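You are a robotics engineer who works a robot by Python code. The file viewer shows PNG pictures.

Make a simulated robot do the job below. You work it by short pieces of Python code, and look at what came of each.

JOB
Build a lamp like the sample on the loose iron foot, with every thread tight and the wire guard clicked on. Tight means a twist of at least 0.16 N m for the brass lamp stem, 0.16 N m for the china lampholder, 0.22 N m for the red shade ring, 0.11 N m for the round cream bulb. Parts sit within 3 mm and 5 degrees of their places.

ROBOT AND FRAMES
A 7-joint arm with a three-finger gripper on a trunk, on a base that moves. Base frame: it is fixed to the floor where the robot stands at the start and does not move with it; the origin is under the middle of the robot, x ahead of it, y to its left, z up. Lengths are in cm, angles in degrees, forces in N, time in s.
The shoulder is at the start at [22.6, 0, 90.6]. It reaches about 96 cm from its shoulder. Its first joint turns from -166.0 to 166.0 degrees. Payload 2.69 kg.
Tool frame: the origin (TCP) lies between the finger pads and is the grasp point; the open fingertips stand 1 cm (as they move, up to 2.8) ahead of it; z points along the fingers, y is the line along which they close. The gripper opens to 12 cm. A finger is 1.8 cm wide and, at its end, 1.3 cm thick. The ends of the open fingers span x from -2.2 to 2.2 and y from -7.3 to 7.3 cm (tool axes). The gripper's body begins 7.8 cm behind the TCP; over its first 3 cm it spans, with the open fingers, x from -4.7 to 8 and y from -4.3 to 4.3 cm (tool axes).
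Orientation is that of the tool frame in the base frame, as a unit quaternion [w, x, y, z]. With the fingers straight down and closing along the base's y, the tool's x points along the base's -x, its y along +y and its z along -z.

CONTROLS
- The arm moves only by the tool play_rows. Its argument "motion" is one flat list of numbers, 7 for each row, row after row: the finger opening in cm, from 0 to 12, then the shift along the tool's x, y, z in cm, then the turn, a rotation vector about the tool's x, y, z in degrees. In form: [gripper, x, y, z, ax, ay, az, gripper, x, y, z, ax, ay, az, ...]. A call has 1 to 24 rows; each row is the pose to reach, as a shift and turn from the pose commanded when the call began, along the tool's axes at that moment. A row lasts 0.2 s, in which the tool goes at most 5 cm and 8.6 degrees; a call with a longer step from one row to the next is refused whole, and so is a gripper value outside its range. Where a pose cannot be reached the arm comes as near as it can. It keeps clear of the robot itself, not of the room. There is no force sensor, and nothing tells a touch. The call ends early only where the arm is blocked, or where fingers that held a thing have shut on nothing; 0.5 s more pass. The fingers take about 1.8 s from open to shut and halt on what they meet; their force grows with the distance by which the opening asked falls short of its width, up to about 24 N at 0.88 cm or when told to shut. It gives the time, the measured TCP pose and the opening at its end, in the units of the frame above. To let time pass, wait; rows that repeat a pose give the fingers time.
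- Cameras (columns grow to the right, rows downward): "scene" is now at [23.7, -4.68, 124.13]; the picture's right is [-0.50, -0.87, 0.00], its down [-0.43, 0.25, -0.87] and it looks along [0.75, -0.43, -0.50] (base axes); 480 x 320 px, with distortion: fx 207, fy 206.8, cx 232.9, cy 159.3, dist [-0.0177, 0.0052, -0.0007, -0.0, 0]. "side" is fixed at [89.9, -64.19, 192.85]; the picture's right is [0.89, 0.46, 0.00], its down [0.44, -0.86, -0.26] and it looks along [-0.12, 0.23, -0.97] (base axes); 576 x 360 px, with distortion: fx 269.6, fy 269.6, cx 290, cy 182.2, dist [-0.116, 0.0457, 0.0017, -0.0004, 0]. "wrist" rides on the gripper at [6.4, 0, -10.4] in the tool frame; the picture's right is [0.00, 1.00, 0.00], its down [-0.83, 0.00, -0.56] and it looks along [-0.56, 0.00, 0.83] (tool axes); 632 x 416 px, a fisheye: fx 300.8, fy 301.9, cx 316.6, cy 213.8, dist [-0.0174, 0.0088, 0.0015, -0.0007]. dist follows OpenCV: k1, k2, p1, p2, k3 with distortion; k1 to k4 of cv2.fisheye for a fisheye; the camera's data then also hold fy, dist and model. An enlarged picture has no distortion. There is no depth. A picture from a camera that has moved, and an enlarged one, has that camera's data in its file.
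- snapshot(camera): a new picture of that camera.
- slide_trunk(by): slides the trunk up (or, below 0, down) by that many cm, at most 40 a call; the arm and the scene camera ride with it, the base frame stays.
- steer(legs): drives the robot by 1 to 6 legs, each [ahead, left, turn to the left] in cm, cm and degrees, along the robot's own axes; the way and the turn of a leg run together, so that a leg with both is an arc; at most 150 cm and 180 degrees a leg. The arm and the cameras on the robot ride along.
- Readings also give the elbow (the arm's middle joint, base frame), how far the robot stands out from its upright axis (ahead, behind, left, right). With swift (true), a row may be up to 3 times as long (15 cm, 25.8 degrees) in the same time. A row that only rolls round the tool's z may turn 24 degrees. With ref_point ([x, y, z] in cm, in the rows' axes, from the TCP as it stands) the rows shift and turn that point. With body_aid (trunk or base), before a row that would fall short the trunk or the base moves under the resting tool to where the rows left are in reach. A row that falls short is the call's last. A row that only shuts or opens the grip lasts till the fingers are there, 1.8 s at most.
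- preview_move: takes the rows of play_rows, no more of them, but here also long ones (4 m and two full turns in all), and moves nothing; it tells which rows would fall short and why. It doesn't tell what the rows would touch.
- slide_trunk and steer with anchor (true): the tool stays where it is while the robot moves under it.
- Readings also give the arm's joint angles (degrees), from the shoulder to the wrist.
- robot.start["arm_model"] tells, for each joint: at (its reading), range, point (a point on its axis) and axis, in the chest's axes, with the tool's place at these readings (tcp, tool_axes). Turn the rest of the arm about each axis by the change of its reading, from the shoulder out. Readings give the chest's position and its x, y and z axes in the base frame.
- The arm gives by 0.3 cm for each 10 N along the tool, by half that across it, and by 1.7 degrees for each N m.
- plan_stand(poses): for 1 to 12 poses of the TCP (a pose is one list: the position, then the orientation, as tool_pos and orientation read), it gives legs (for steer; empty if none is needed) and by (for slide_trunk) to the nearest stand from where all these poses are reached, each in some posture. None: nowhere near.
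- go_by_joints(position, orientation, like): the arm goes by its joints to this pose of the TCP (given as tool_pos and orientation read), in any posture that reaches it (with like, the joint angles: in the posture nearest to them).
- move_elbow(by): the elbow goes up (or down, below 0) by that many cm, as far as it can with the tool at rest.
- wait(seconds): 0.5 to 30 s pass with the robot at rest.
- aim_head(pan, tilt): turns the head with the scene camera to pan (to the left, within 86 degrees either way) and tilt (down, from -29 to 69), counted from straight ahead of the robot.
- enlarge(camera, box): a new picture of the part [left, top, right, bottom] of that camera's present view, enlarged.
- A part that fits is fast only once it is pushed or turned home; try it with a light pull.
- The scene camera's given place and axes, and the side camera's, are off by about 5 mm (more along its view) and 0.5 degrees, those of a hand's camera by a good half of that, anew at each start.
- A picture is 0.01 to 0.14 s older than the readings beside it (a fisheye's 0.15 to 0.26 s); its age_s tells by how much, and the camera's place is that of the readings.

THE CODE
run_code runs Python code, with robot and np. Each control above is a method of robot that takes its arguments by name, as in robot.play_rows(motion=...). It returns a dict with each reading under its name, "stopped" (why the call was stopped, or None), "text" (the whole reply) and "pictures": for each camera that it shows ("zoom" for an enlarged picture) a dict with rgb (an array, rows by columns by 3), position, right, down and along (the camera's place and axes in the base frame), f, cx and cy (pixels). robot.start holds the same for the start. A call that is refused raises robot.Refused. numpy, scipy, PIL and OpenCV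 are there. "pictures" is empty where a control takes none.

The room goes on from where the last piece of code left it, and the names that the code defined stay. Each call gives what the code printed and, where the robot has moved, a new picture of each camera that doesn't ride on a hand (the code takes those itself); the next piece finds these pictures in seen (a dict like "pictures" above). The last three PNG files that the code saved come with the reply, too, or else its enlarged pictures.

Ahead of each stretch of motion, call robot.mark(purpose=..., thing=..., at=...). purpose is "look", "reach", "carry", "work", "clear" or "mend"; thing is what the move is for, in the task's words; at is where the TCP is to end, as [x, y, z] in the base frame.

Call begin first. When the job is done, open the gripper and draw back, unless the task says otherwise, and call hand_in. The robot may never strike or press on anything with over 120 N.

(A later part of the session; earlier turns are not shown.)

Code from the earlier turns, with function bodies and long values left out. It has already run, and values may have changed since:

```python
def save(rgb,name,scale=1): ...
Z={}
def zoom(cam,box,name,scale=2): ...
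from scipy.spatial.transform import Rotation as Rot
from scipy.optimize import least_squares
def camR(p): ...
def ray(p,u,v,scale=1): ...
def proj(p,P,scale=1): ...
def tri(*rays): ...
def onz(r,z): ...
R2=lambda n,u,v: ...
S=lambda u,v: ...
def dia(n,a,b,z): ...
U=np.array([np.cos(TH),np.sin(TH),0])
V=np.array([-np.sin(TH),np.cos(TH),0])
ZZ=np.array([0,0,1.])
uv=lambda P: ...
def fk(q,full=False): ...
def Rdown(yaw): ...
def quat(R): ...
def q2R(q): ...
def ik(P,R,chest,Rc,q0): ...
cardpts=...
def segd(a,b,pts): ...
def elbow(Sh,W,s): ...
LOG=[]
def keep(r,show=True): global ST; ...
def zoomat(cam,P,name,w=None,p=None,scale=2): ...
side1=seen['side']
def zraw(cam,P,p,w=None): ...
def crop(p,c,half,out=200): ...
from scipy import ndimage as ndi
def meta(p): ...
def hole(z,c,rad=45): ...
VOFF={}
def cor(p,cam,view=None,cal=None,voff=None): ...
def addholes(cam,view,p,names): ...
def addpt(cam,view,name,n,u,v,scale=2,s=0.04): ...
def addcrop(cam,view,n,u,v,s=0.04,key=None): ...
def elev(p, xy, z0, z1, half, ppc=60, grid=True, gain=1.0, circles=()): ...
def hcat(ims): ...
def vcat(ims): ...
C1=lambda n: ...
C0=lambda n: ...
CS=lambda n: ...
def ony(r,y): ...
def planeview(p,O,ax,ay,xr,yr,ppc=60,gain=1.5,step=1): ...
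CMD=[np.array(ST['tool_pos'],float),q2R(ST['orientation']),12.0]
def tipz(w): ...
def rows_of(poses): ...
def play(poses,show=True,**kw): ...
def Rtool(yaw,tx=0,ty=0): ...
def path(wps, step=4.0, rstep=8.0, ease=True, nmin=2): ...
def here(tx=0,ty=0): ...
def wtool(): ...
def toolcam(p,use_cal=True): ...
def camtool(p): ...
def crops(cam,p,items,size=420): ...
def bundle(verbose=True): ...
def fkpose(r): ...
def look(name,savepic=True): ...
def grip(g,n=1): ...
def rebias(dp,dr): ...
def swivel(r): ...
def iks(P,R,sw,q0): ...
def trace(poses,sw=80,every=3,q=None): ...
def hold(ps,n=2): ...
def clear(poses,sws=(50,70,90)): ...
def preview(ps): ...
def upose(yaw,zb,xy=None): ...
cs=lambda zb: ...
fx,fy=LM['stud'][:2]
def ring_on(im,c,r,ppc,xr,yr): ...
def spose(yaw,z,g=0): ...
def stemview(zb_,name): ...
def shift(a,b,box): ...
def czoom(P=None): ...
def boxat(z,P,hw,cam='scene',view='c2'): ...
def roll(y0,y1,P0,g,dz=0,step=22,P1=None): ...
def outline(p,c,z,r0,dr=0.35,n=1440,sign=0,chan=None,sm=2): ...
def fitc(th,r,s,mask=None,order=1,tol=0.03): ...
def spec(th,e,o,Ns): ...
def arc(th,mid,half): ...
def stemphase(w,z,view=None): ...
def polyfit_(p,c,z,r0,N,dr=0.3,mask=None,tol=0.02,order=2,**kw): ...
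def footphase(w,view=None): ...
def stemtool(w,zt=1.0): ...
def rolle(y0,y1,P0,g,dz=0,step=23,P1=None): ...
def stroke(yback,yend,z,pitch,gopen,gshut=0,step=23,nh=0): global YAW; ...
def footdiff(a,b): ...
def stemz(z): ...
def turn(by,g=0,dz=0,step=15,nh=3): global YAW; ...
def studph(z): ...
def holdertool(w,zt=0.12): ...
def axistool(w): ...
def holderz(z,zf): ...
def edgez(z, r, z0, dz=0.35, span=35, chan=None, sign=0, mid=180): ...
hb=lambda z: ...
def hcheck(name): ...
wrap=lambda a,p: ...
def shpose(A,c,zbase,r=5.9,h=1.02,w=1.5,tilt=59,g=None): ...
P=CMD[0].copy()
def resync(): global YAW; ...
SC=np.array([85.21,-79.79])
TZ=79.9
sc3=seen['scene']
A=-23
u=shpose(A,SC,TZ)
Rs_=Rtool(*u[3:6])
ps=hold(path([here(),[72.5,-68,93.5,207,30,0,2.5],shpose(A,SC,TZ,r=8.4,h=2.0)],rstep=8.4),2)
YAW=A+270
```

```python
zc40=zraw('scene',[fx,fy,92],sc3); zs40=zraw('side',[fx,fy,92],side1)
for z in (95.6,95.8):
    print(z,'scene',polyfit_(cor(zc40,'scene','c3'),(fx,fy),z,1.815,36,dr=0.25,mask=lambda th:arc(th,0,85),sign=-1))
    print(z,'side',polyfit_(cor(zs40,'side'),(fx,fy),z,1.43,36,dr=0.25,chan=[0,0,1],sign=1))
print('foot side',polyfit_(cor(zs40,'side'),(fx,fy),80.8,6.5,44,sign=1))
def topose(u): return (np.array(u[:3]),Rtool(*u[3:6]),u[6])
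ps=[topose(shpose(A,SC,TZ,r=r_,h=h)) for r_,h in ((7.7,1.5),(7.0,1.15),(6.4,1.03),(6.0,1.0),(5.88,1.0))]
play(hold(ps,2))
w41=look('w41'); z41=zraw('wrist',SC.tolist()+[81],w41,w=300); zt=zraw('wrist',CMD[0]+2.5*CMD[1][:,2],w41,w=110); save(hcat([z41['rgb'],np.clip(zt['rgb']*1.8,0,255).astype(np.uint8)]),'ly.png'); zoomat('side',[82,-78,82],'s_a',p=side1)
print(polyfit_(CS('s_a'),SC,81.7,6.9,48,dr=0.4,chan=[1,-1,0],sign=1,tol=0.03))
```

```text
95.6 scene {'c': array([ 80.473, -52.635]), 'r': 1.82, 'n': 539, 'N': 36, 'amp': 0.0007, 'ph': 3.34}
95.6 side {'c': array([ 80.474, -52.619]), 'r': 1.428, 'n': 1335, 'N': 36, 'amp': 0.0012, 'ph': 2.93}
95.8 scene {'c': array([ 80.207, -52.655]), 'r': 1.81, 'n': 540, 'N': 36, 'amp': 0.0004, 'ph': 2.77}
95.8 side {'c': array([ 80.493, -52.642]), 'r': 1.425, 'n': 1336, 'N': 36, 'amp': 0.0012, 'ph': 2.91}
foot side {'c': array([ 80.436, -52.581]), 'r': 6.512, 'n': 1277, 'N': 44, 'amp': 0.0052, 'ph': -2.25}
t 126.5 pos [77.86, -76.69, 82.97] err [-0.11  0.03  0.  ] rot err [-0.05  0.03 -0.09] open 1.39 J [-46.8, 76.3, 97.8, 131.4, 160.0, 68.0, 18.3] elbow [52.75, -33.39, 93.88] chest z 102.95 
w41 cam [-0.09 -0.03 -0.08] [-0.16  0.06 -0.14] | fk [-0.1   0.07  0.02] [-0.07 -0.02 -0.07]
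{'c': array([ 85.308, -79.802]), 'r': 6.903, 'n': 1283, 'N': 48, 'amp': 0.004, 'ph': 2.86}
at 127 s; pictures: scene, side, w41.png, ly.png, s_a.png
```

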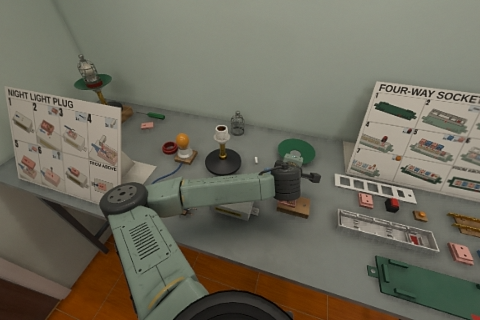

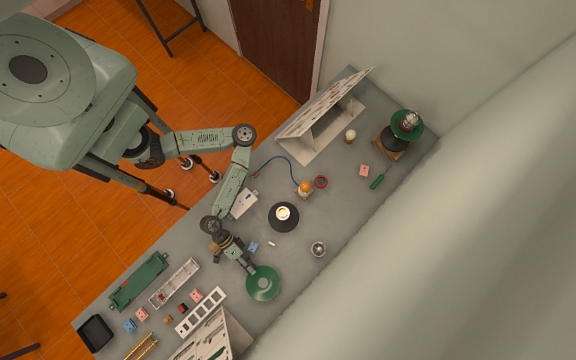

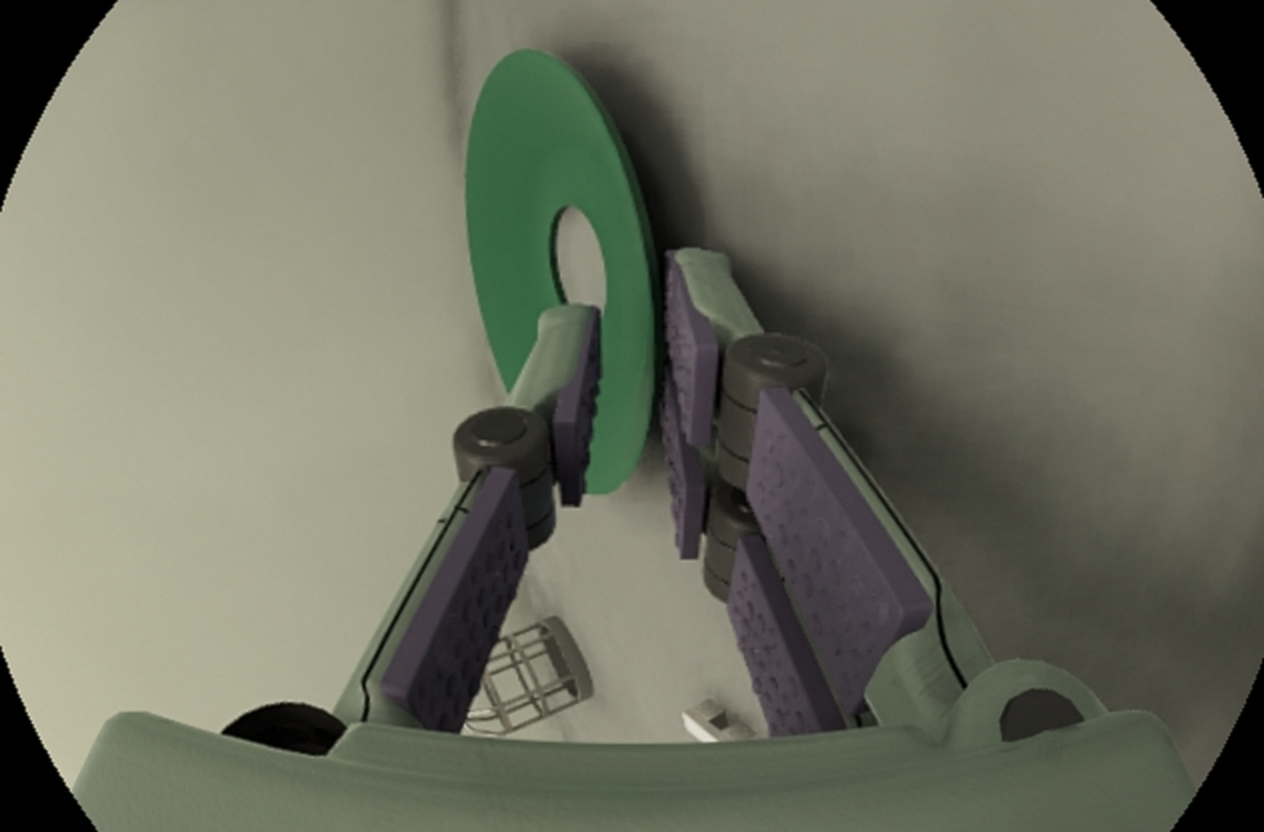

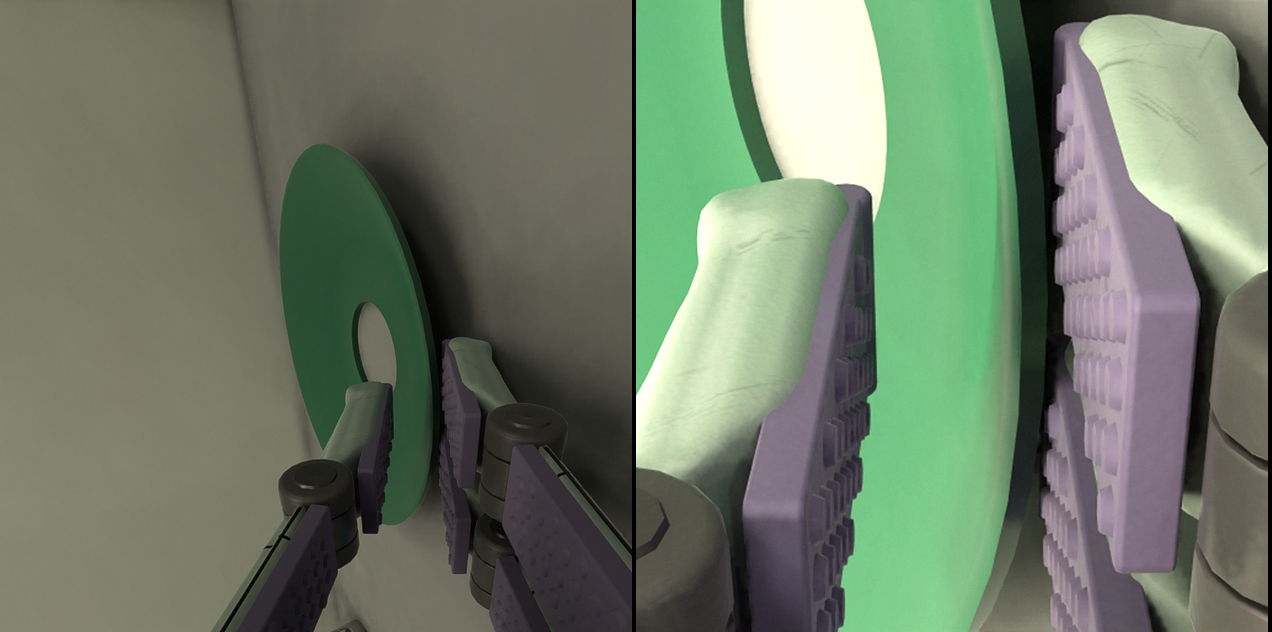

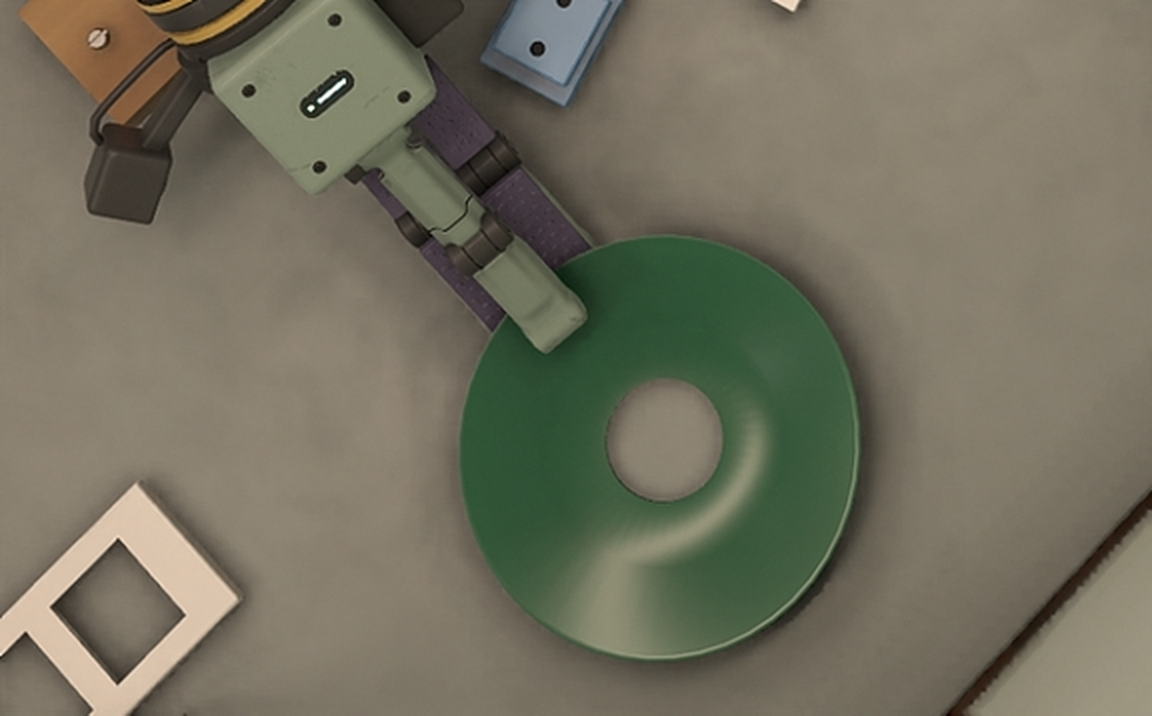

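```python
P=CMD[0].copy(); R=CMD[1]
play([(P,R,0)]*3)
robot.mark(purpose='carry',thing='shade',at=[73.4,-49.6,94.9])
play(hold([(P+ZZ*d,R,0) for d in (0.2,0.6,1.1,1.5,1.7)],2))
def fitshade(pics,c0,R0=np.eye(3),verbose=True):
    # c: centre of the shade's underside; returns centre and axis
    x=np.r_[c0,Rot.from_matrix(R0).as_rotvec()[:2]]
    def pts(x,r,h,th): return x[:3]+Rot.from_rotvec([x[3],x[4],0]).apply(np.stack([r*np.cos(th),r*np.sin(th),np.full_like(th,h)],1))
    for it,rng in enumerate((1.2,0.6,0.25,0.12)):
        D=[]
        for p in pics:
            d=x[:3]-p['position']; az=np.arctan2(d[1],d[0]); pxcm=p['f']/np.linalg.norm(d)
            rgb=p['rgb'].astype(float); g=ndi.gaussian_filter(np.clip(rgb[...,1]-rgb[...,0]*1.15,0,None),0.7)
            for r,h,th,sg in ((6.9,1.8,az+np.radians(np.linspace(-100,100,70)),1),(2.04,0.3,az+np.pi+np.radians(np.linspace(-85,85,30)),-1)):
                if sg<0 and it<1: continue
                m=proj(p,pts(x,r,h,th)); t=proj(p,pts(x,r,h,th+0.01))-m; n=np.stack([t[:,1],-t[:,0]],1); n/=np.linalg.norm(n,axis=1)[:,None]
                n*=np.sign(((proj(p,pts(x,r+0.1*sg,h,th))-m)*n).sum(1))[:,None]
                s=np.linspace(-rng,rng,121)*pxcm; Q=m[:,None]+s[None,:,None]*n[:,None]
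                I=ndi.map_coordinates(g,[Q[...,1],Q[...,0]],order=1,mode='nearest'); G_=-np.gradient(I,axis=1)/(s[1]-s[0]); k=G_.argmax(1); ok=(G_.max(1)>3)&(k>1)&(k<119)
                D.append((p,r,h,th[ok],(m+s[k][:,None]*n)[ok],n[ok],pxcm))
        f=lambda x: np.concatenate([((proj(p,pts(x,r,h,th))-q)*n).sum(1)/k for p,r,h,th,q,n,k in D if len(th)])
        s=least_squares(f,x,loss='cauchy',f_scale=max(0.04,rng/6)); x=s.x
    Rr=Rot.from_rotvec([x[3],x[4],0]).as_matrix()
    if verbose: print('shade centre',x[:3].round(2),'tilt',np.degrees(x[3:]).round(2),'n',[len(d[3]) for d in D],'mad',np.median(np.abs(s.fun)).round(3))
    return x[:3],Rr
def shadepics(c,name):
    w=look(name); zs=zraw('side',c,side1); zc=zraw('scene',c,sc3)
    save(hcat([zs['rgb'],zc['rgb']]),'ly.png',1.3); return [cor(zs,'side'),cor(zc,'scene','c3'),cor(w,'wrist')]
c0=np.r_[SC+[0.3,-0.1],TZ+2.0]; pics=shadepics(c0,'w42')
cS,RS=fitshade(pics,c0); fitshade(pics[:2],cS,RS); fitshade(pics[2:],cS,RS)
```

```text
t 127.7 pos [77.87, -76.69, 82.96] err [-0.1   0.03 -0.01] rot err [-0.05  0.03 -0.09] open 0.42 J [-46.8, 76.3, 97.8, 131.4, 159.9, 68.0, 18.3] elbow [52.75, -33.39, 93.88] chest z 102.95 
t 129.2 pos [77.84, -76.69, 84.81] err [-0.13  0.03  0.14] rot err [-0.01  0.25 -0.08] open 0.42 J [-46.3, 77.7, 95.5, 131.9, 157.1, 69.0, 18.7] elbow [53.07, -33.34, 94.92] chest z 102.95 
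w42 cam [-0.1  -0.07  0.01] [-0.01  0.19 -0.2 ] | fk [-0.14 -0.04 -0.08] [-0.05  0.2  -0.12]
shade centre [ 85.42 -79.89  81.75] tilt [0.3  3.43] n [65, 30, 70, 11, 51, 20] mad 0.028
shade centre [ 85.44 -79.9   81.66] tilt [0.25 3.08] n [65, 30, 70, 10] mad 0.019
shade centre [ 85.53 -79.96  81.73] tilt [0.4  3.09] n [52, 22] mad 0.016
at 129 s; pictures: scene, side, w42.png, ly.png
```

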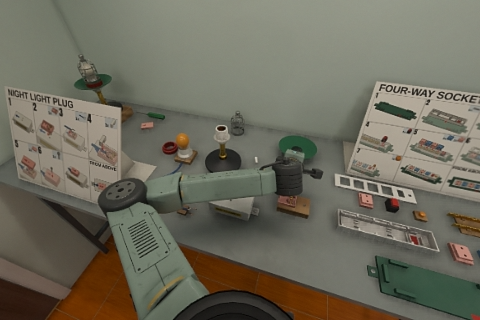

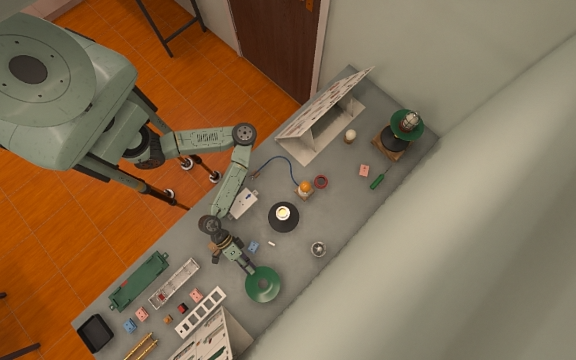

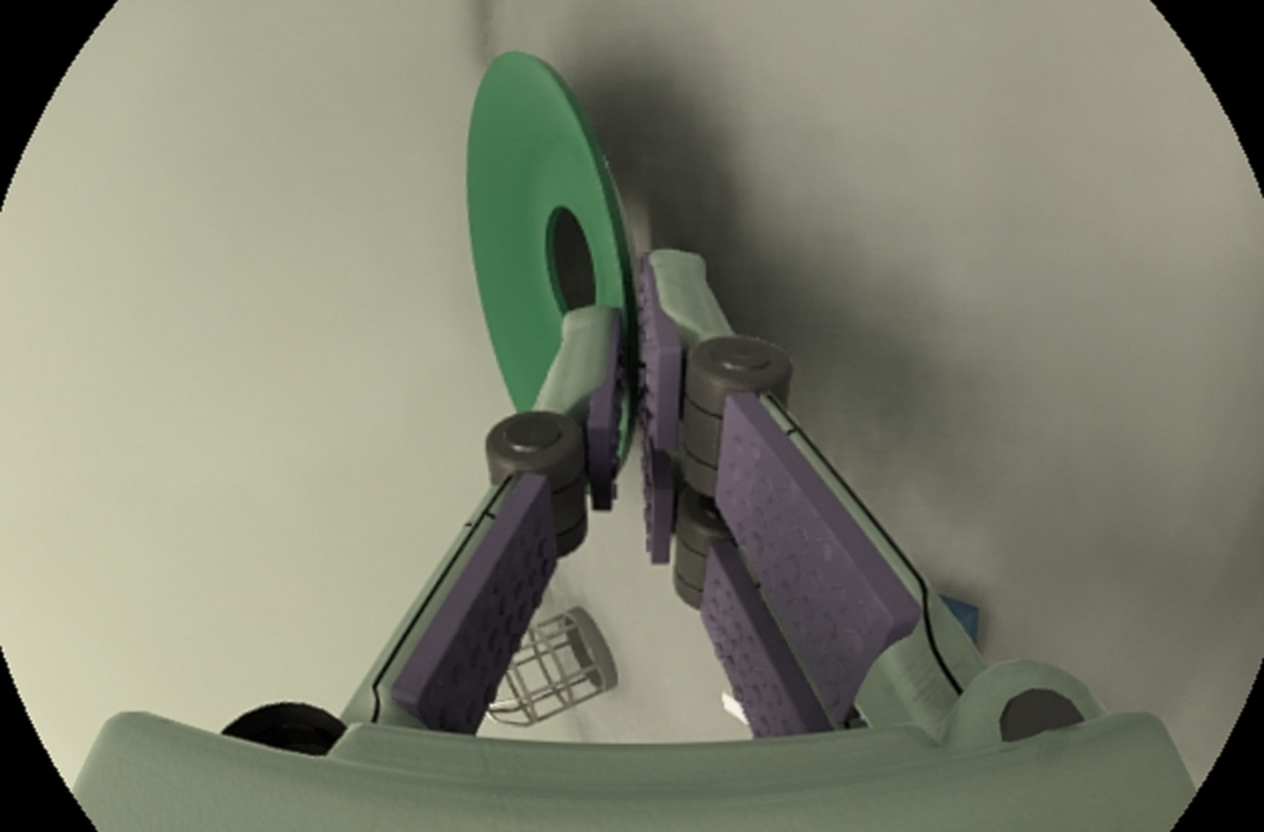

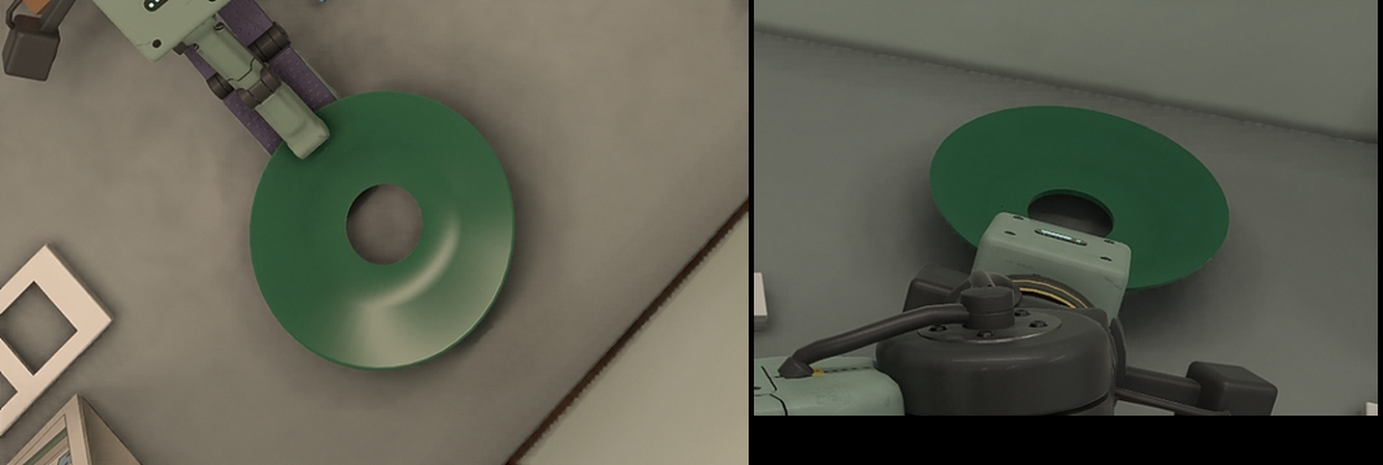

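```python
cS,RS=fitshade(pics[:2],cS,RS)
def setshade(cS,RS):
    global Ct,Rt_
    Ct=CMD[1].T@(cS-CMD[0]); Rt_=RS.T@CMD[1]
def shp(c,rv=(0,0,0),g=0):
    R=Rot.from_rotvec(np.radians(rv)).as_matrix()@Rt_; return (np.array(c)-R@Ct,R,g)
setshade(cS,RS); t0=np.degrees(Rot.from_matrix(RS).as_rotvec())
HX=np.array([80.47,-52.63])
cp=path([list(cS)+[0,0,0,0],[85.2,-77,89.5,0,0,0,0],[83,-64,97.3,0,0,0,0],[HX[0]+.3,HX[1]-1.3,97.3,0,0,0,0],[HX[0],HX[1],96.4,0,0,0,0]],step=2.6)
n=len(cp); ps=hold([shp(c[0],t0*max(0,1-(i+1)/6)+np.array([0,0,-5*(i+1)/n])) for i,c in enumerate(cp)],2)
print(len(ps),clear(ps,(70,90,110)),preview(ps))
play(ps)
c0=np.r_[HX,96.4]; pics=shadepics(c0,'w43')
cS2,RS2=fitshade(pics,c0); fitshade(pics[:2],cS2,RS2); fitshade(pics[2:],cS2,RS2)
print('side hole',polyfit_(pics[0],cS2[:2],cS2[2]+0.3,2.04,44,chan=[-1,1,0],sign=1),'\nmouth',polyfit_(pics[0],HX,95.6,1.43,36,dr=0.2,chan=[0,0,1],sign=1))
```

```text
shade centre [ 85.44 -79.9   81.66] tilt [0.25 3.08] n [65, 30, 70, 10] mad 0.019
18 [(70, 19.3), (90, 17.3), (110, 16.0)] every row is in reach
t 132.9 pos [73.03, -48.77, 98.94] err [-0.13  0.01 -0.04] rot err [ 0.08  0.2  -0.08] open 0.42 J [-97.0, 85.8, 74.9, 135.7, 97.0, 43.3, 74.6] elbow [25.34, -20.48, 101.19] chest z 102.88 
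w43 cam [-0.03 -0.12 -0.02] [0.16 0.11 0.05] | fk [-0.13 -0.08 -0.09] [0.16 0.18 0.11]
shade centre [ 80.58 -52.64  96.35] tilt [0.34 0.19] n [33, 0, 70, 30, 52, 21] mad 0.016
shade centre [ 80.6  -52.64  96.33] tilt [0.49 0.19] n [35, 0, 70, 30] mad 0.015
shade centre [ 80.55 -52.71  96.36] tilt [0.34 0.24] n [52, 22] mad 0.013
side hole {'c': array([ 80.509, -52.725]), 'r': 1.755, 'n': 621, 'N': 44, 'amp': 0.0016, 'ph': 3.83} 
mouth {'c': array([ 80.469, -52.62 ]), 'r': 1.431, 'n': 1307, 'N': 36, 'amp': 0.0008, 'ph': 3.43}
at 133 s; pictures: scene, side, w43.png, ly.png
```

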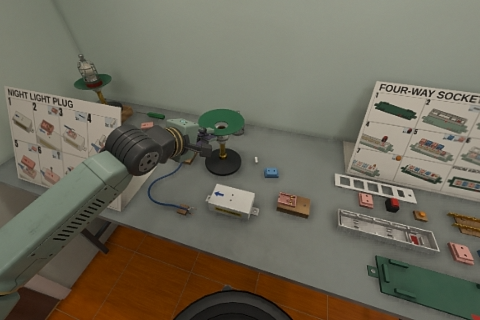

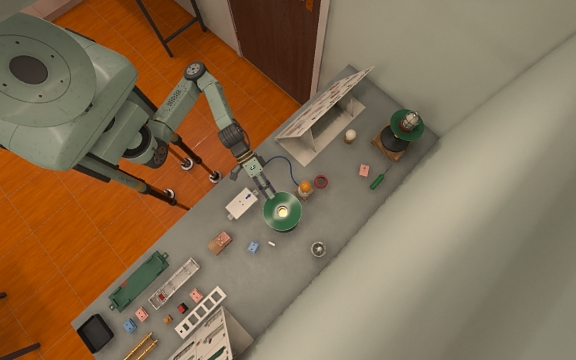

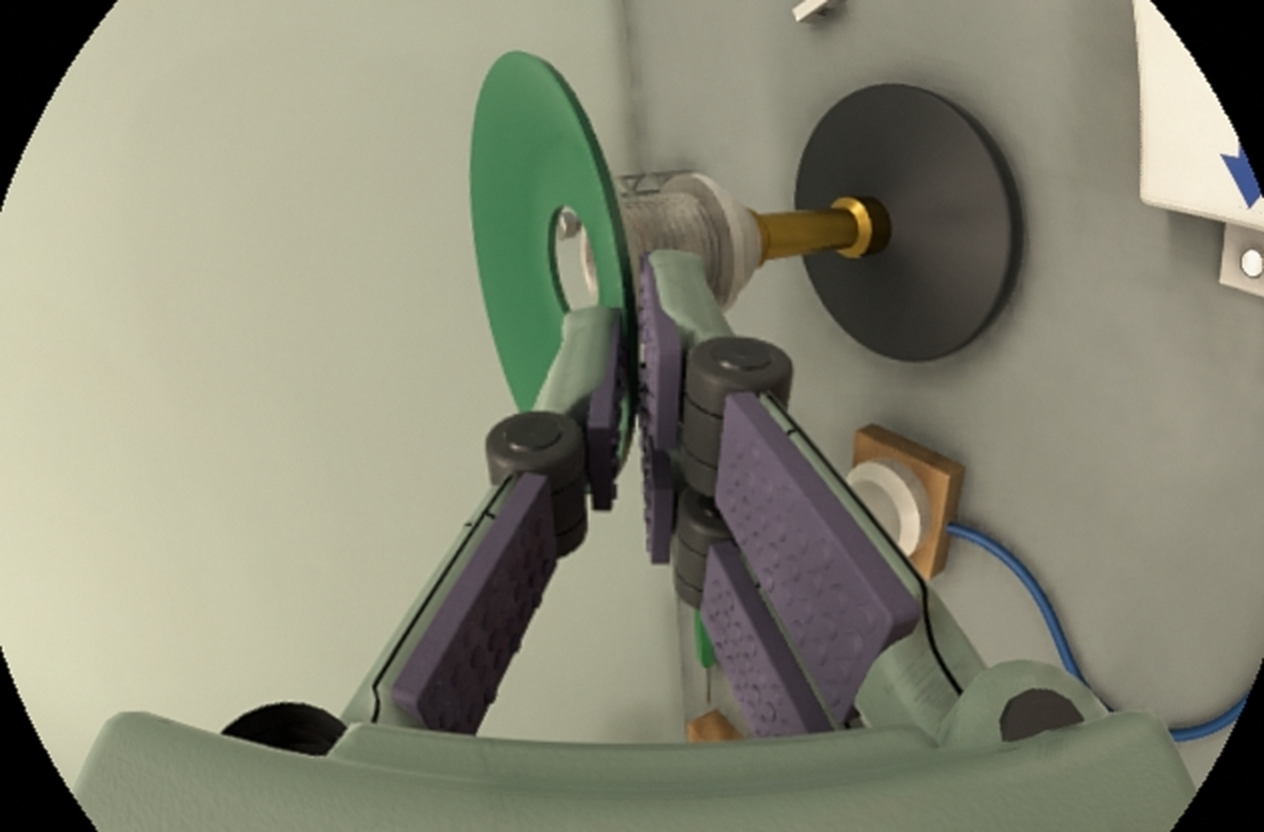

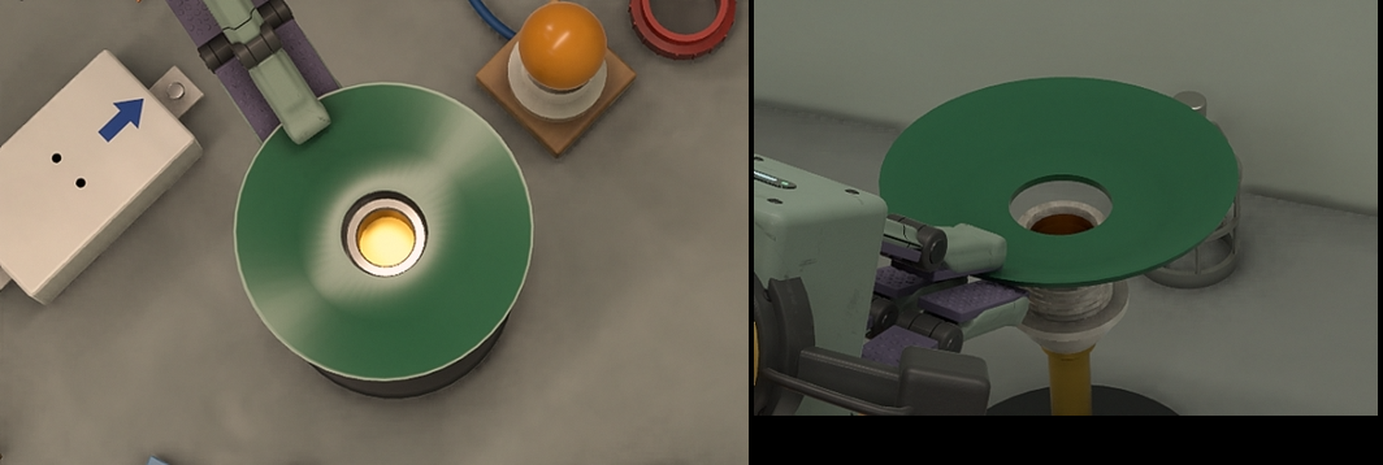

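```python
a=polyfit_(pics[0],cS2[:2],cS2[2]+0.3,2.05,44,dr=0.12,chan=[1,1,1],sign=1,mask=lambda th:arc(th,130,110)); b=polyfit_(pics[0],cS2[:2],cS2[2]+1.8,6.8,48,dr=0.2,chan=[1,0,0],sign=1); print(a,b)
c=np.array([80.56,-52.66,96.35]); setshade(c,RS2)
if np.linalg.norm(a['c']-c[:2])<0.1:
    play([shp(np.r_[HX,z]) for z in (96.1,95.8,95.45,95.1,94.9,94.9)])
    pics=shadepics(np.r_[HX,94.9],'w44'); c3,R3=fitshade(pics,np.r_[HX,94.9])
```

```text
{'c': array([ 80.428, -52.611]), 'r': 2.034, 'n': 732, 'N': 44, 'amp': 0.0013, 'ph': -0.15} {'c': array([ 80.436, -52.615]), 'r': 6.792, 'n': 1057, 'N': 48, 'amp': 0.0036, 'ph': -2.03}
at 133 s; pictures: none, as the robot has not moved
```

```python
setshade(np.array([80.45,-52.62,96.43]),RS2)
play([shp(np.r_[HX,z]) for z in (96.1,95.8,95.45,95.1,94.8,94.7)])
w44=look('w44',False); sft=shift(Z['w43'],w44,(228,20,290,100)); print('in hand',sft)
if sft is not None and np.abs(sft).max()<1.5:
    play([shp(np.r_[HX,z]) for z in (94.1,93.5,92.9,92.5,92.3,92.3,92.3)])
pics=shadepics(CMD[0]+CMD[1]@Ct,'w45'); c3,R3=fitshade(pics[1:],CMD[0]+CMD[1]@Ct); print('in hand',shift(Z['w43'],Z['w45'],(228,20,290,100)))
```

```text
t 134.3 pos [73.2, -48.8, 97.26] err [ 0.02 -0.02  0.05] rot err [ 0.03 -0.07  0.05] open 0.42 J [-97.7, 83.8, 77.6, 136.3, 99.8, 42.1, 75.0] elbow [25.11, -20.27, 99.49] chest z 102.88 
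w44 cam [-0.11  0.    0.04] [ 0.08 -0.22  0.12] | fk [-0.12  0.02 -0.01] [ 0.08 -0.07  0.15]
in hand [0.07 0.09]
t 135.8 pos [73.09, -48.77, 94.82] err [-0.09  0.01  0.01] rot err [ 0.03 -0.07  0.05] open 0.42 J [-98.4, 81.7, 81.3, 136.8, 103.2, 40.9, 75.6] elbow [24.62, -20.5, 98.11] chest z 102.88 
w45 cam [-0.13  0.13 -0.02] [ 0.1  -0.08  0.21] | fk [-0.14 -0.01 -0.03] [-0.   -0.03  0.06]
shade centre [ 80.62 -52.49  92.22] tilt [ 0.2 -0.3] n [70, 30, 37, 22] mad 0.015
in hand [0.27 0.12]
at 136 s; pictures: scene, side, w45.png, ly.png
```

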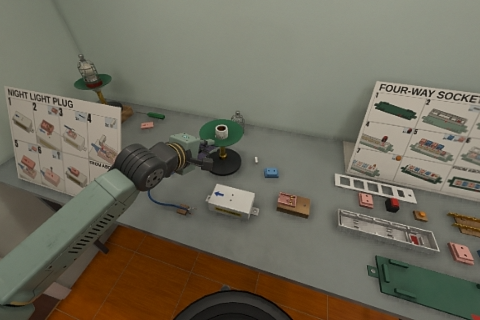

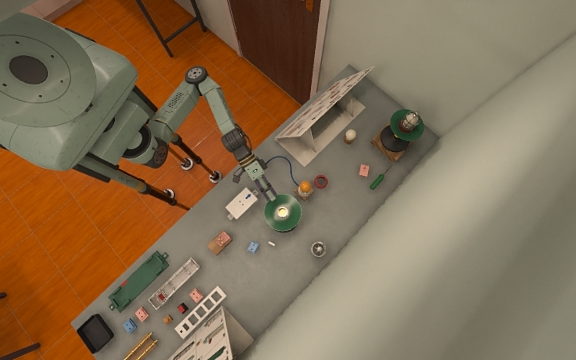

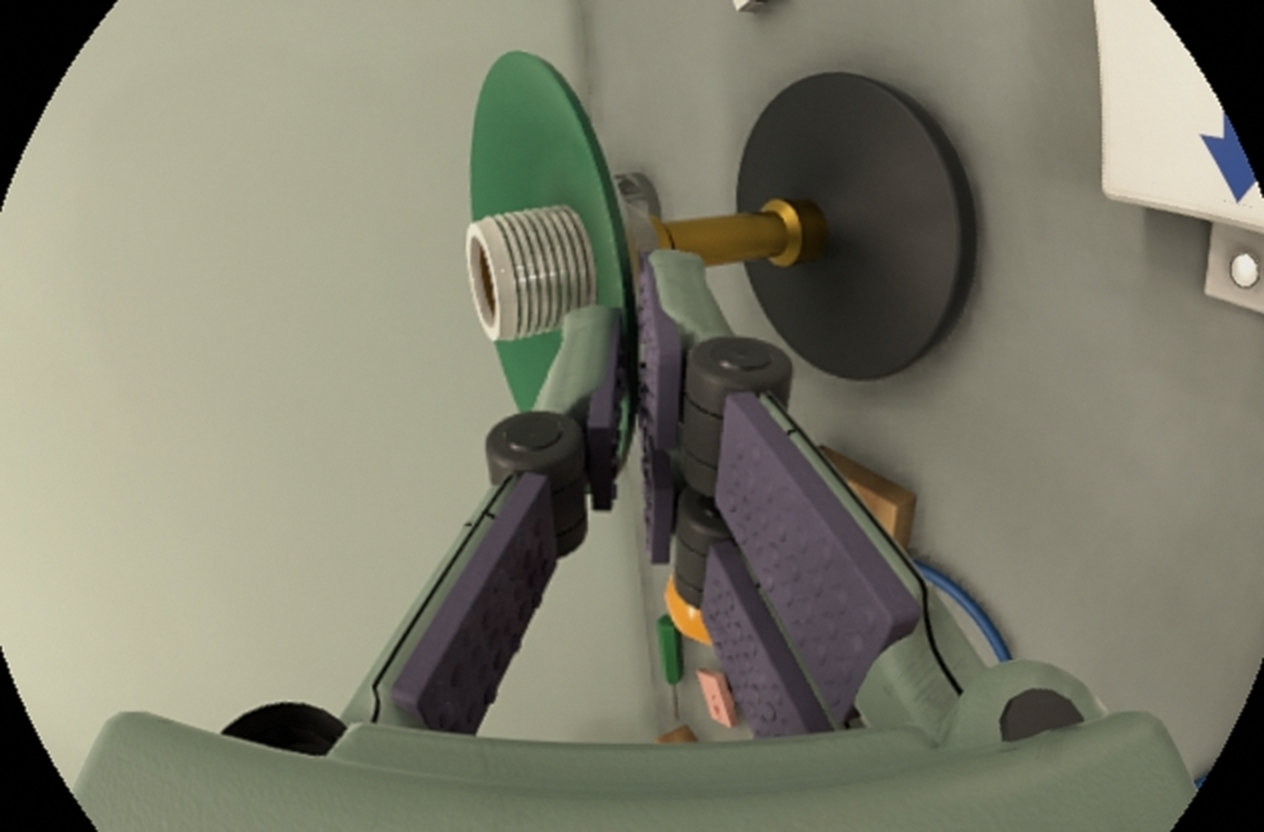

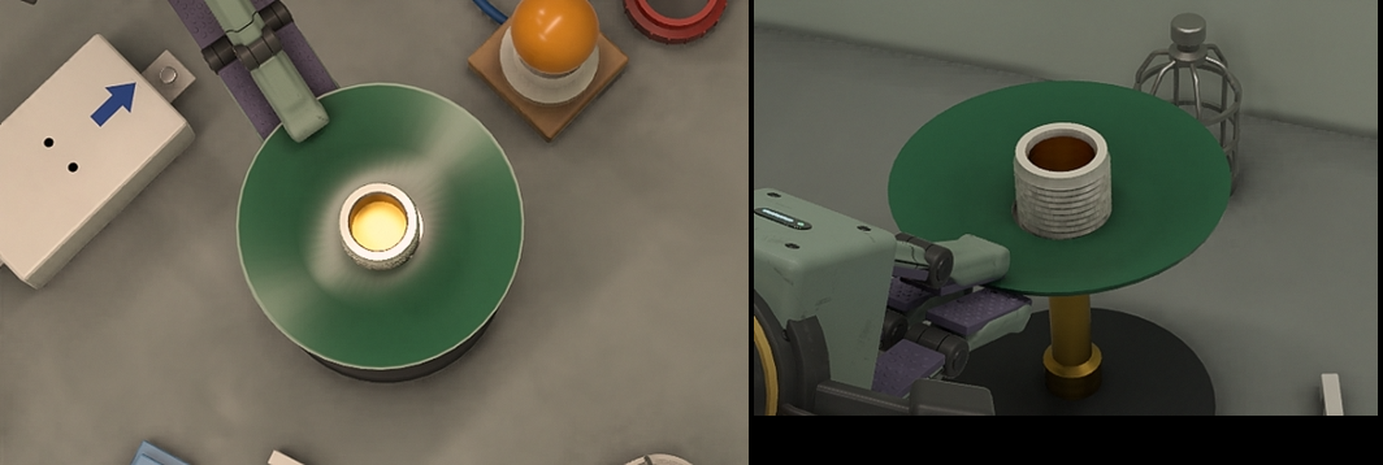

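```python
def armclear(q,chest):
    T,RT,pts=fk(q,True); pts=[uv(p+chest) for p in pts]; Sh,W=pts[1],pts[5]
    f=(pts[4]-W)/np.linalg.norm(pts[4]-W); u_=(pts[2]-Sh)/np.linalg.norm(pts[2]-Sh)
    return round(float(min(segd(W,W+f*34,cardpts),segd(Sh,Sh+u_*34,cardpts))),1),round(float(np.min(np.linalg.norm(cardpts-pts[3],axis=1))),1)
def iksc(P,R,sw,q0,chest):
    Sh=chest+[10,0,0];W=np.array(P)-23.53*R[:,2];E=elbow(Sh,W,sw)
    def f(q):
        T,RT,pts=fk(q,True); return np.r_[T+chest-P,30*Rot.from_matrix(RT.T@R).as_rotvec(),0.1*(pts[3]+chest-E)]
    return least_squares(f,q0).x,E
for su,sv in ((58,-36),(60,-33)):
    chest=U*su+V*sv+ZZ*103-[10,0,0]; print(su,sv,chest-ST['chest position'])
    for n,P,y,sws in (('ring',[87.7,-31.7,82.9],418,(45,55,65,75)),('bulb',[90.3,-8,87],400,(35,45,55,70)),('lamp',[fx,fy,96],300,(75,90,100)),('guard',[98.9,-58,90],200,(80,)),('lamphi',[fx,fy,114],200,(80,90))):
        for sw in sws:
            q,E=iksc(np.array(P),Rdown(y),sw,np.array([-60,105,95,100,75,85,0.]),chest); print('  ',n,sw,q.round(0),round(E[2]),armclear(q,chest))
robot.mark(purpose='clear',thing='shade',at=[68,-46,102])
P=CMD[0]+[0,-0.07,-0.03]; R=CMD[1]
y_=np.degrees(np.arctan2(R[1,0],R[0,0]))%360; rv=np.degrees(Rot.from_matrix(Rdown(y_).T@R).as_rotvec()); print(y_,rv)
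ps=[(P,R,0),(P,R,2.4)]+path([list(P)+[y_,rv[0],rv[1],2.4],list(P-3.2*R[:,2])+[y_,rv[0]-1,0,2.6],[68.5,-46.6,100,275,32,0,5],[68,-46,102,335,0,0,7.6]],step=2.5,rstep=8.4)
print(len(ps),preview(ps)); play(ps); YAW=335
zoomat('scene',[fx,fy,91],'c_a',p=sc3)
```

```text
58 -36 [18.19   4.593  0.12 ]
   ring 45 [-72. 128. 117. 109.  56.  58. -76.] 124 (7.4, 25.4)
   ring 55 [-76. 120. 109. 109.  64.  65. -80.] 120 (6.0, 24.3)
   ring 65 [-78. 113. 102. 109.  71.  73. -84.] 116 (4.4, 23.4)
   ring 75 [-79. 105.  95. 109.  78.  80. -86.] 112 (2.6, 21.9)
   bulb 35 [-66. 124. 137.  68.  38.  69. -16.] 121 (7.9, 21.4)
   bulb 45 [-71. 119. 126.  68.  47.  73. -21.] 119 (7.3, 21.7)
   bulb 55 [-74. 115. 117.  68.  56.  77. -24.] 117 (6.5, 21.8)
   bulb 70 [-77. 107. 103.  68.  70.  85. -28.] 113 (5.3, 21.2)
   lamp 75 [-68. 114.  73. 125.  61.  89.  -0.] 118 (15.6, 19.7)
   lamp 90 [-63. 101.  68. 125.  68. 101.  -6.] 111 (9.6, 13.5)
   lamp 100 [-60.  93.  64. 125.  72. 109.  -9.] 106 (5.4, 9.2)
   guard 80 [-40. 105.  89.  91.  75.  91. 109.] 112 (8.0, 7.7)
   lamphi 80 [-64. 122.  56. 104.  49. 109. 103.] 124 (22.9, 22.8)
   lamphi 90 [-59. 115.  53. 104.  53. 115.  98.] 120 (18.5, 18.3)
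60 -33 [20.996  6.858  0.12 ]
   ring 45 [-75. 130. 114. 116.  58.  56. -80.] 125 (7.8, 25.6)
   ring 55 [-79. 122. 106. 116.  66.  64. -85.] 121 (6.3, 24.5)
   ring 65 [-81. 113. 100. 116.  72.  72. -88.] 117 (4.6, 23.3)
   ring 75 [-82. 105.  94. 116.  78.  80. -91.] 112 (2.7, 21.7)
   bulb 35 [-71. 128. 134.  79.  39.  65. -20.] 123 (8.3, 23.6)
   bulb 45 [-76. 123. 123.  79.  48.  70. -25.] 121 (7.6, 23.7)
   bulb 55 [-80. 117. 114.  79.  57.  75. -29.] 118 (6.8, 23.7)
   bulb 70 [-83. 108. 101.  79.  70.  83. -33.] 114 (5.5, 23.1)
   lamp 75 [-67. 114.  71. 129.  60.  89.  -6.] 118 (14.6, 17.9)
   lamp 90 [-62. 101.  66. 129.  66. 101. -13.] 111 (8.5, 11.0)
   lamp 100 [-58.  93.  62. 129.  69. 109. -16.] 106 (3.8, 6.5)
   guard 80 [-40. 105.  88.  96.  75.  90. 103.] 112 (6.1, 6.8)
   lamphi 80 [-64. 121.  53. 108.  46. 109.  97.] 124 (20.2, 21.2)
   lamphi 90 [-58. 115.  50. 108.  50. 115.  91.] 120 (16.0, 16.7)
242.02989297735502 [62.259 -0.69   0.417]
19 every row is in reach
t 140.6 pos [67.95, -45.84, 102.03] err [-0.05  0.16  0.03] rot err [0.14 0.09 0.04] open 7.67 J [-74.2, 115.2, 72.9, 107.3, 60.7, 97.5, -13.7] elbow [38.42, -26.01, 119.29] chest z 103.02
at 141 s; pictures: scene, side, c_a.png
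```

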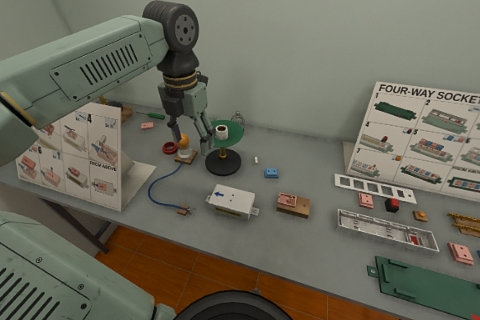

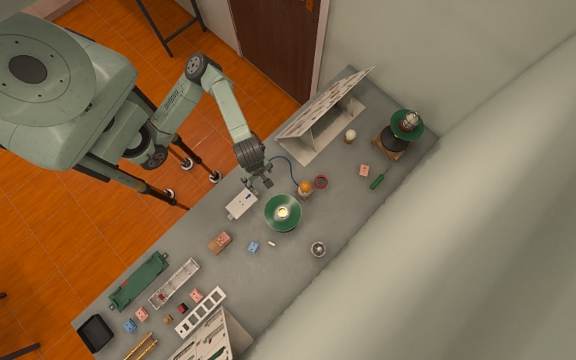

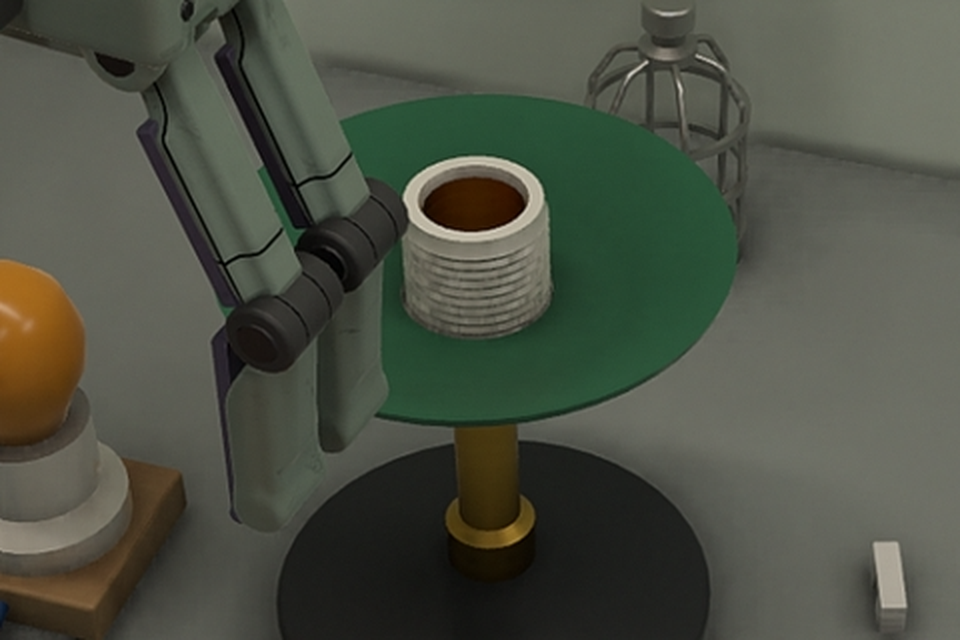

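```python
for su,sv in ((42,-45.8),(50,-54),(56,-56),(60,-44),(62,-40)):
    chest=U*su+V*sv+ZZ*103-[10,0,0]; print(su,sv,(chest-ST['chest position']).round(1))
    for n,P,y,sws in (('ring',[87.7,-31.7,82.9],418,(35,50,65,80,90)),('bulb',[90.3,-8,87],400,(35,55,75)),('guard',[98.9,-58,90],200,(70,85))):
        out=[]
        for sw in sws:
            try: q,E=iksc(np.array(P),Rdown(y),sw,np.array([-60,105,95,100,75,85,0.]),chest); out.append((sw,int(q[1]),int(q[2]),armclear(q,chest)))
            except Exception: pass
        print('  ',n,out)
print([(round(swivel(r)),r['joint angles'][1],round(r['elbow'][2])) for r in LOG[3:]])
```

```text
42 -45.8 [-0.  0. -0.]
   ring [(35, 116, 140, (7.0, 25.5)), (50, 111, 124, (5.4, 24.4)), (65, 104, 110, (3.8, 23.0)), (80, 97, 97, (2.6, 21.4)), (90, 92, 88, (2.4, 20.2))]
   bulb []
   guard []
50 -54 [  5.1 -10.2  -0. ]
   ring [(35, 116, 140, (8.4, 27.1)), (50, 111, 124, (7.0, 26.0)), (65, 104, 110, (5.7, 24.7)), (80, 97, 97, (4.8, 23.2)), (90, 92, 88, (4.7, 22.2))]
   bulb []
   guard [(70, 106, 104, (24.2, 27.4)), (85, 100, 90, (22.6, 26.2))]
56 -56 [ 10.3 -13.9  -0. ]
   ring [(35, 119, 138, (9.1, 27.8)), (50, 113, 123, (7.6, 26.5)), (65, 106, 109, (6.2, 25.2)), (80, 98, 96, (5.2, 23.7)), (90, 92, 88, (5.0, 22.5))]
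   bulb []
   guard [(70, 108, 101, (22.4, 25.2)), (85, 100, 88, (19.8, 23.1))]
60 -44 [17.7 -3.6 -0. ]
   ring [(35, 131, 129, (8.8, 27.0)), (50, 122, 115, (6.6, 25.1)), (65, 111, 103, (4.2, 23.6)), (80, 100, 93, (1.5, 21.2)), (90, 92, 87, (0.4, 19.1))]
   bulb [(35, 112, 141, (6.9, 15.0)), (55, 107, 121, (5.6, 14.9)), (75, 101, 101, (4.2, 14.2))]
   guard [(70, 111, 96, (14.1, 15.0)), (85, 101, 85, (8.8, 10.5))]
62 -40 [20.8 -0.4 -0. ]
   ring [(35, 134, 126, (8.9, 27.1)), (50, 124, 112, (6.8, 25.1)), (65, 112, 101, (4.3, 23.5)), (80, 100, 92, (1.6, 21.1)), (90, 92, 86, (0.4, 18.9))]
   bulb [(35, 121, 138, (7.9, 18.9)), (55, 112, 117, (6.4, 18.9)), (75, 103, 99, (4.7, 18.0))]
   guard [(70, 112, 94, (12.9, 12.6)), (85, 101, 84, (7.1, 6.8))]
[(79, 107.7, 114), (78, 103.0, 111), (79, 103.0, 111), (74, 110.9, 116), (70, 105.8, 112), (71, 105.9, 112), (70, 108.0, 114), (95, 81.7, 97), (95, 80.3, 96), (95, 80.0, 96), (95, 79.9, 96), (106, 69.8, 90), (79, 107.6, 114), (75, 110.7, 116), (88, 99.7, 110), (93, 95.9, 108), (70, 114.0, 118), (94, 94.8, 107), (77, 109.5, 115), (85, 101.8, 111), (92, 97.3, 108), (93, 95.7, 108), (79, 107.8, 114), (88, 99.6, 110), (91, 97.8, 109), (91, 97.0, 108), (94, 95.4, 107), (93, 95.3, 107), (77, 108.2, 115), (77, 106.3, 114), (77, 107.3, 114), (78, 113.4, 118), (77, 112.0, 117), (91, 100.7, 111), (76, 113.4, 118), (90, 101.8, 111), (73, 115.0, 119), (86, 104.5, 113), (87, 102.6, 112), (92, 99.9, 110), (78, 110.9, 116), (91, 100.7, 111), (91, 100.1, 111), (89, 106.2, 114), (89, 106.2, 114), (100, 77.0, 94), (100, 76.3, 94), (100, 76.3, 94), (99, 77.7, 95), (100, 85.8, 101), (101, 83.8, 99), (101, 81.7, 98), (78, 115.2, 119)]
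at 141 s; pictures: none, as the robot has not moved
```

```python
for z in (82.1,82.3):
    print(z,polyfit_(CS('s_foot'),(87.7,-31.7),z,1.95,36,dr=0.25,chan=[1,0,0],sign=1),polyfit_(C1('c1_stem'),(87.7,-31.7),z,1.95,36,dr=0.3,chan=[1,-1,0],sign=1))
robot.mark(purpose='reach',thing='red shade ring',at=[87.7,-31.7,82.9])
r=keep(robot.steer(legs=[[10.6,-16.1,0]])); resync()
RG=np.array([87.72,-31.72])
ps=hold(path([here(),[85.5,-39,100.5,395,0,0,7.8],[RG[0]+0.2,RG[1]+0.3,95,418,0,0,7.8],[RG[0],RG[1],90,418,0,0,7.8]],rstep=8.4),2)
print(len(ps),clear(ps,(50,70,90)),preview(ps))
play(ps); YAW=418; print(swivel(ST),armclear(ST['joint angles'],np.array(ST['chest position'])))
w46=look('w46')
```

```text
82.1 {'c': array([ 87.792, -31.853]), 'r': 1.989, 'n': 1220, 'N': 36, 'amp': 0.0003, 'ph': 0.07} {'c': array([ 87.857, -31.81 ]), 'r': 1.991, 'n': 1063, 'N': 36, 'amp': 0.0007, 'ph': -2.65}
82.3 {'c': array([ 87.796, -31.911]), 'r': 1.986, 'n': 1216, 'N': 36, 'amp': 0.0003, 'ph': 0.38} {'c': array([ 87.673, -31.893]), 'r': 1.983, 'n': 1066, 'N': 36, 'amp': 0.0007, 'ph': -2.71}
t 142.8 pos [78.77, -62.39, 102.05] q [-0.001, 0.976, -0.217, -0.001] open 7.67 J [-74.2, 115.2, 72.9, 107.3, 60.8, 97.5, -13.7] elbow [49.25, -42.33, 119.21] chest [27.21, -72.48, 103.16] stopped None
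[ 78.749 -62.3   102.095] 334.9169146579874 [-0.001  0.003 -1.   ] [array([ 78.77, -62.39, 102.05]), array([ 78.75, -62.29, 102.04]), array([ 78.73, -62.22, 102.19])]
16 [(50, 12.0), (70, 10.5), (90, 9.1)] every row is in reach
t 146.1 pos [87.69, -31.72, 89.86] err [-0.03  0.   -0.14] rot err [ 0.04  0.16 -0.  ] open 7.67 J [-69.0, 105.5, 98.7, 60.2, 72.3, 90.4, -48.0] elbow [52.85, -41.42, 112.0] chest z 103.16 
75.143303645952 (9.7, 26.3)
w46 cam [-0.04 -0.15 -0.14] [0.09 0.16 0.  ] | fk [0.07 0.07 0.03] [ 0.01  0.04 -0.  ]
at 146 s; pictures: scene, side, w46.png
```

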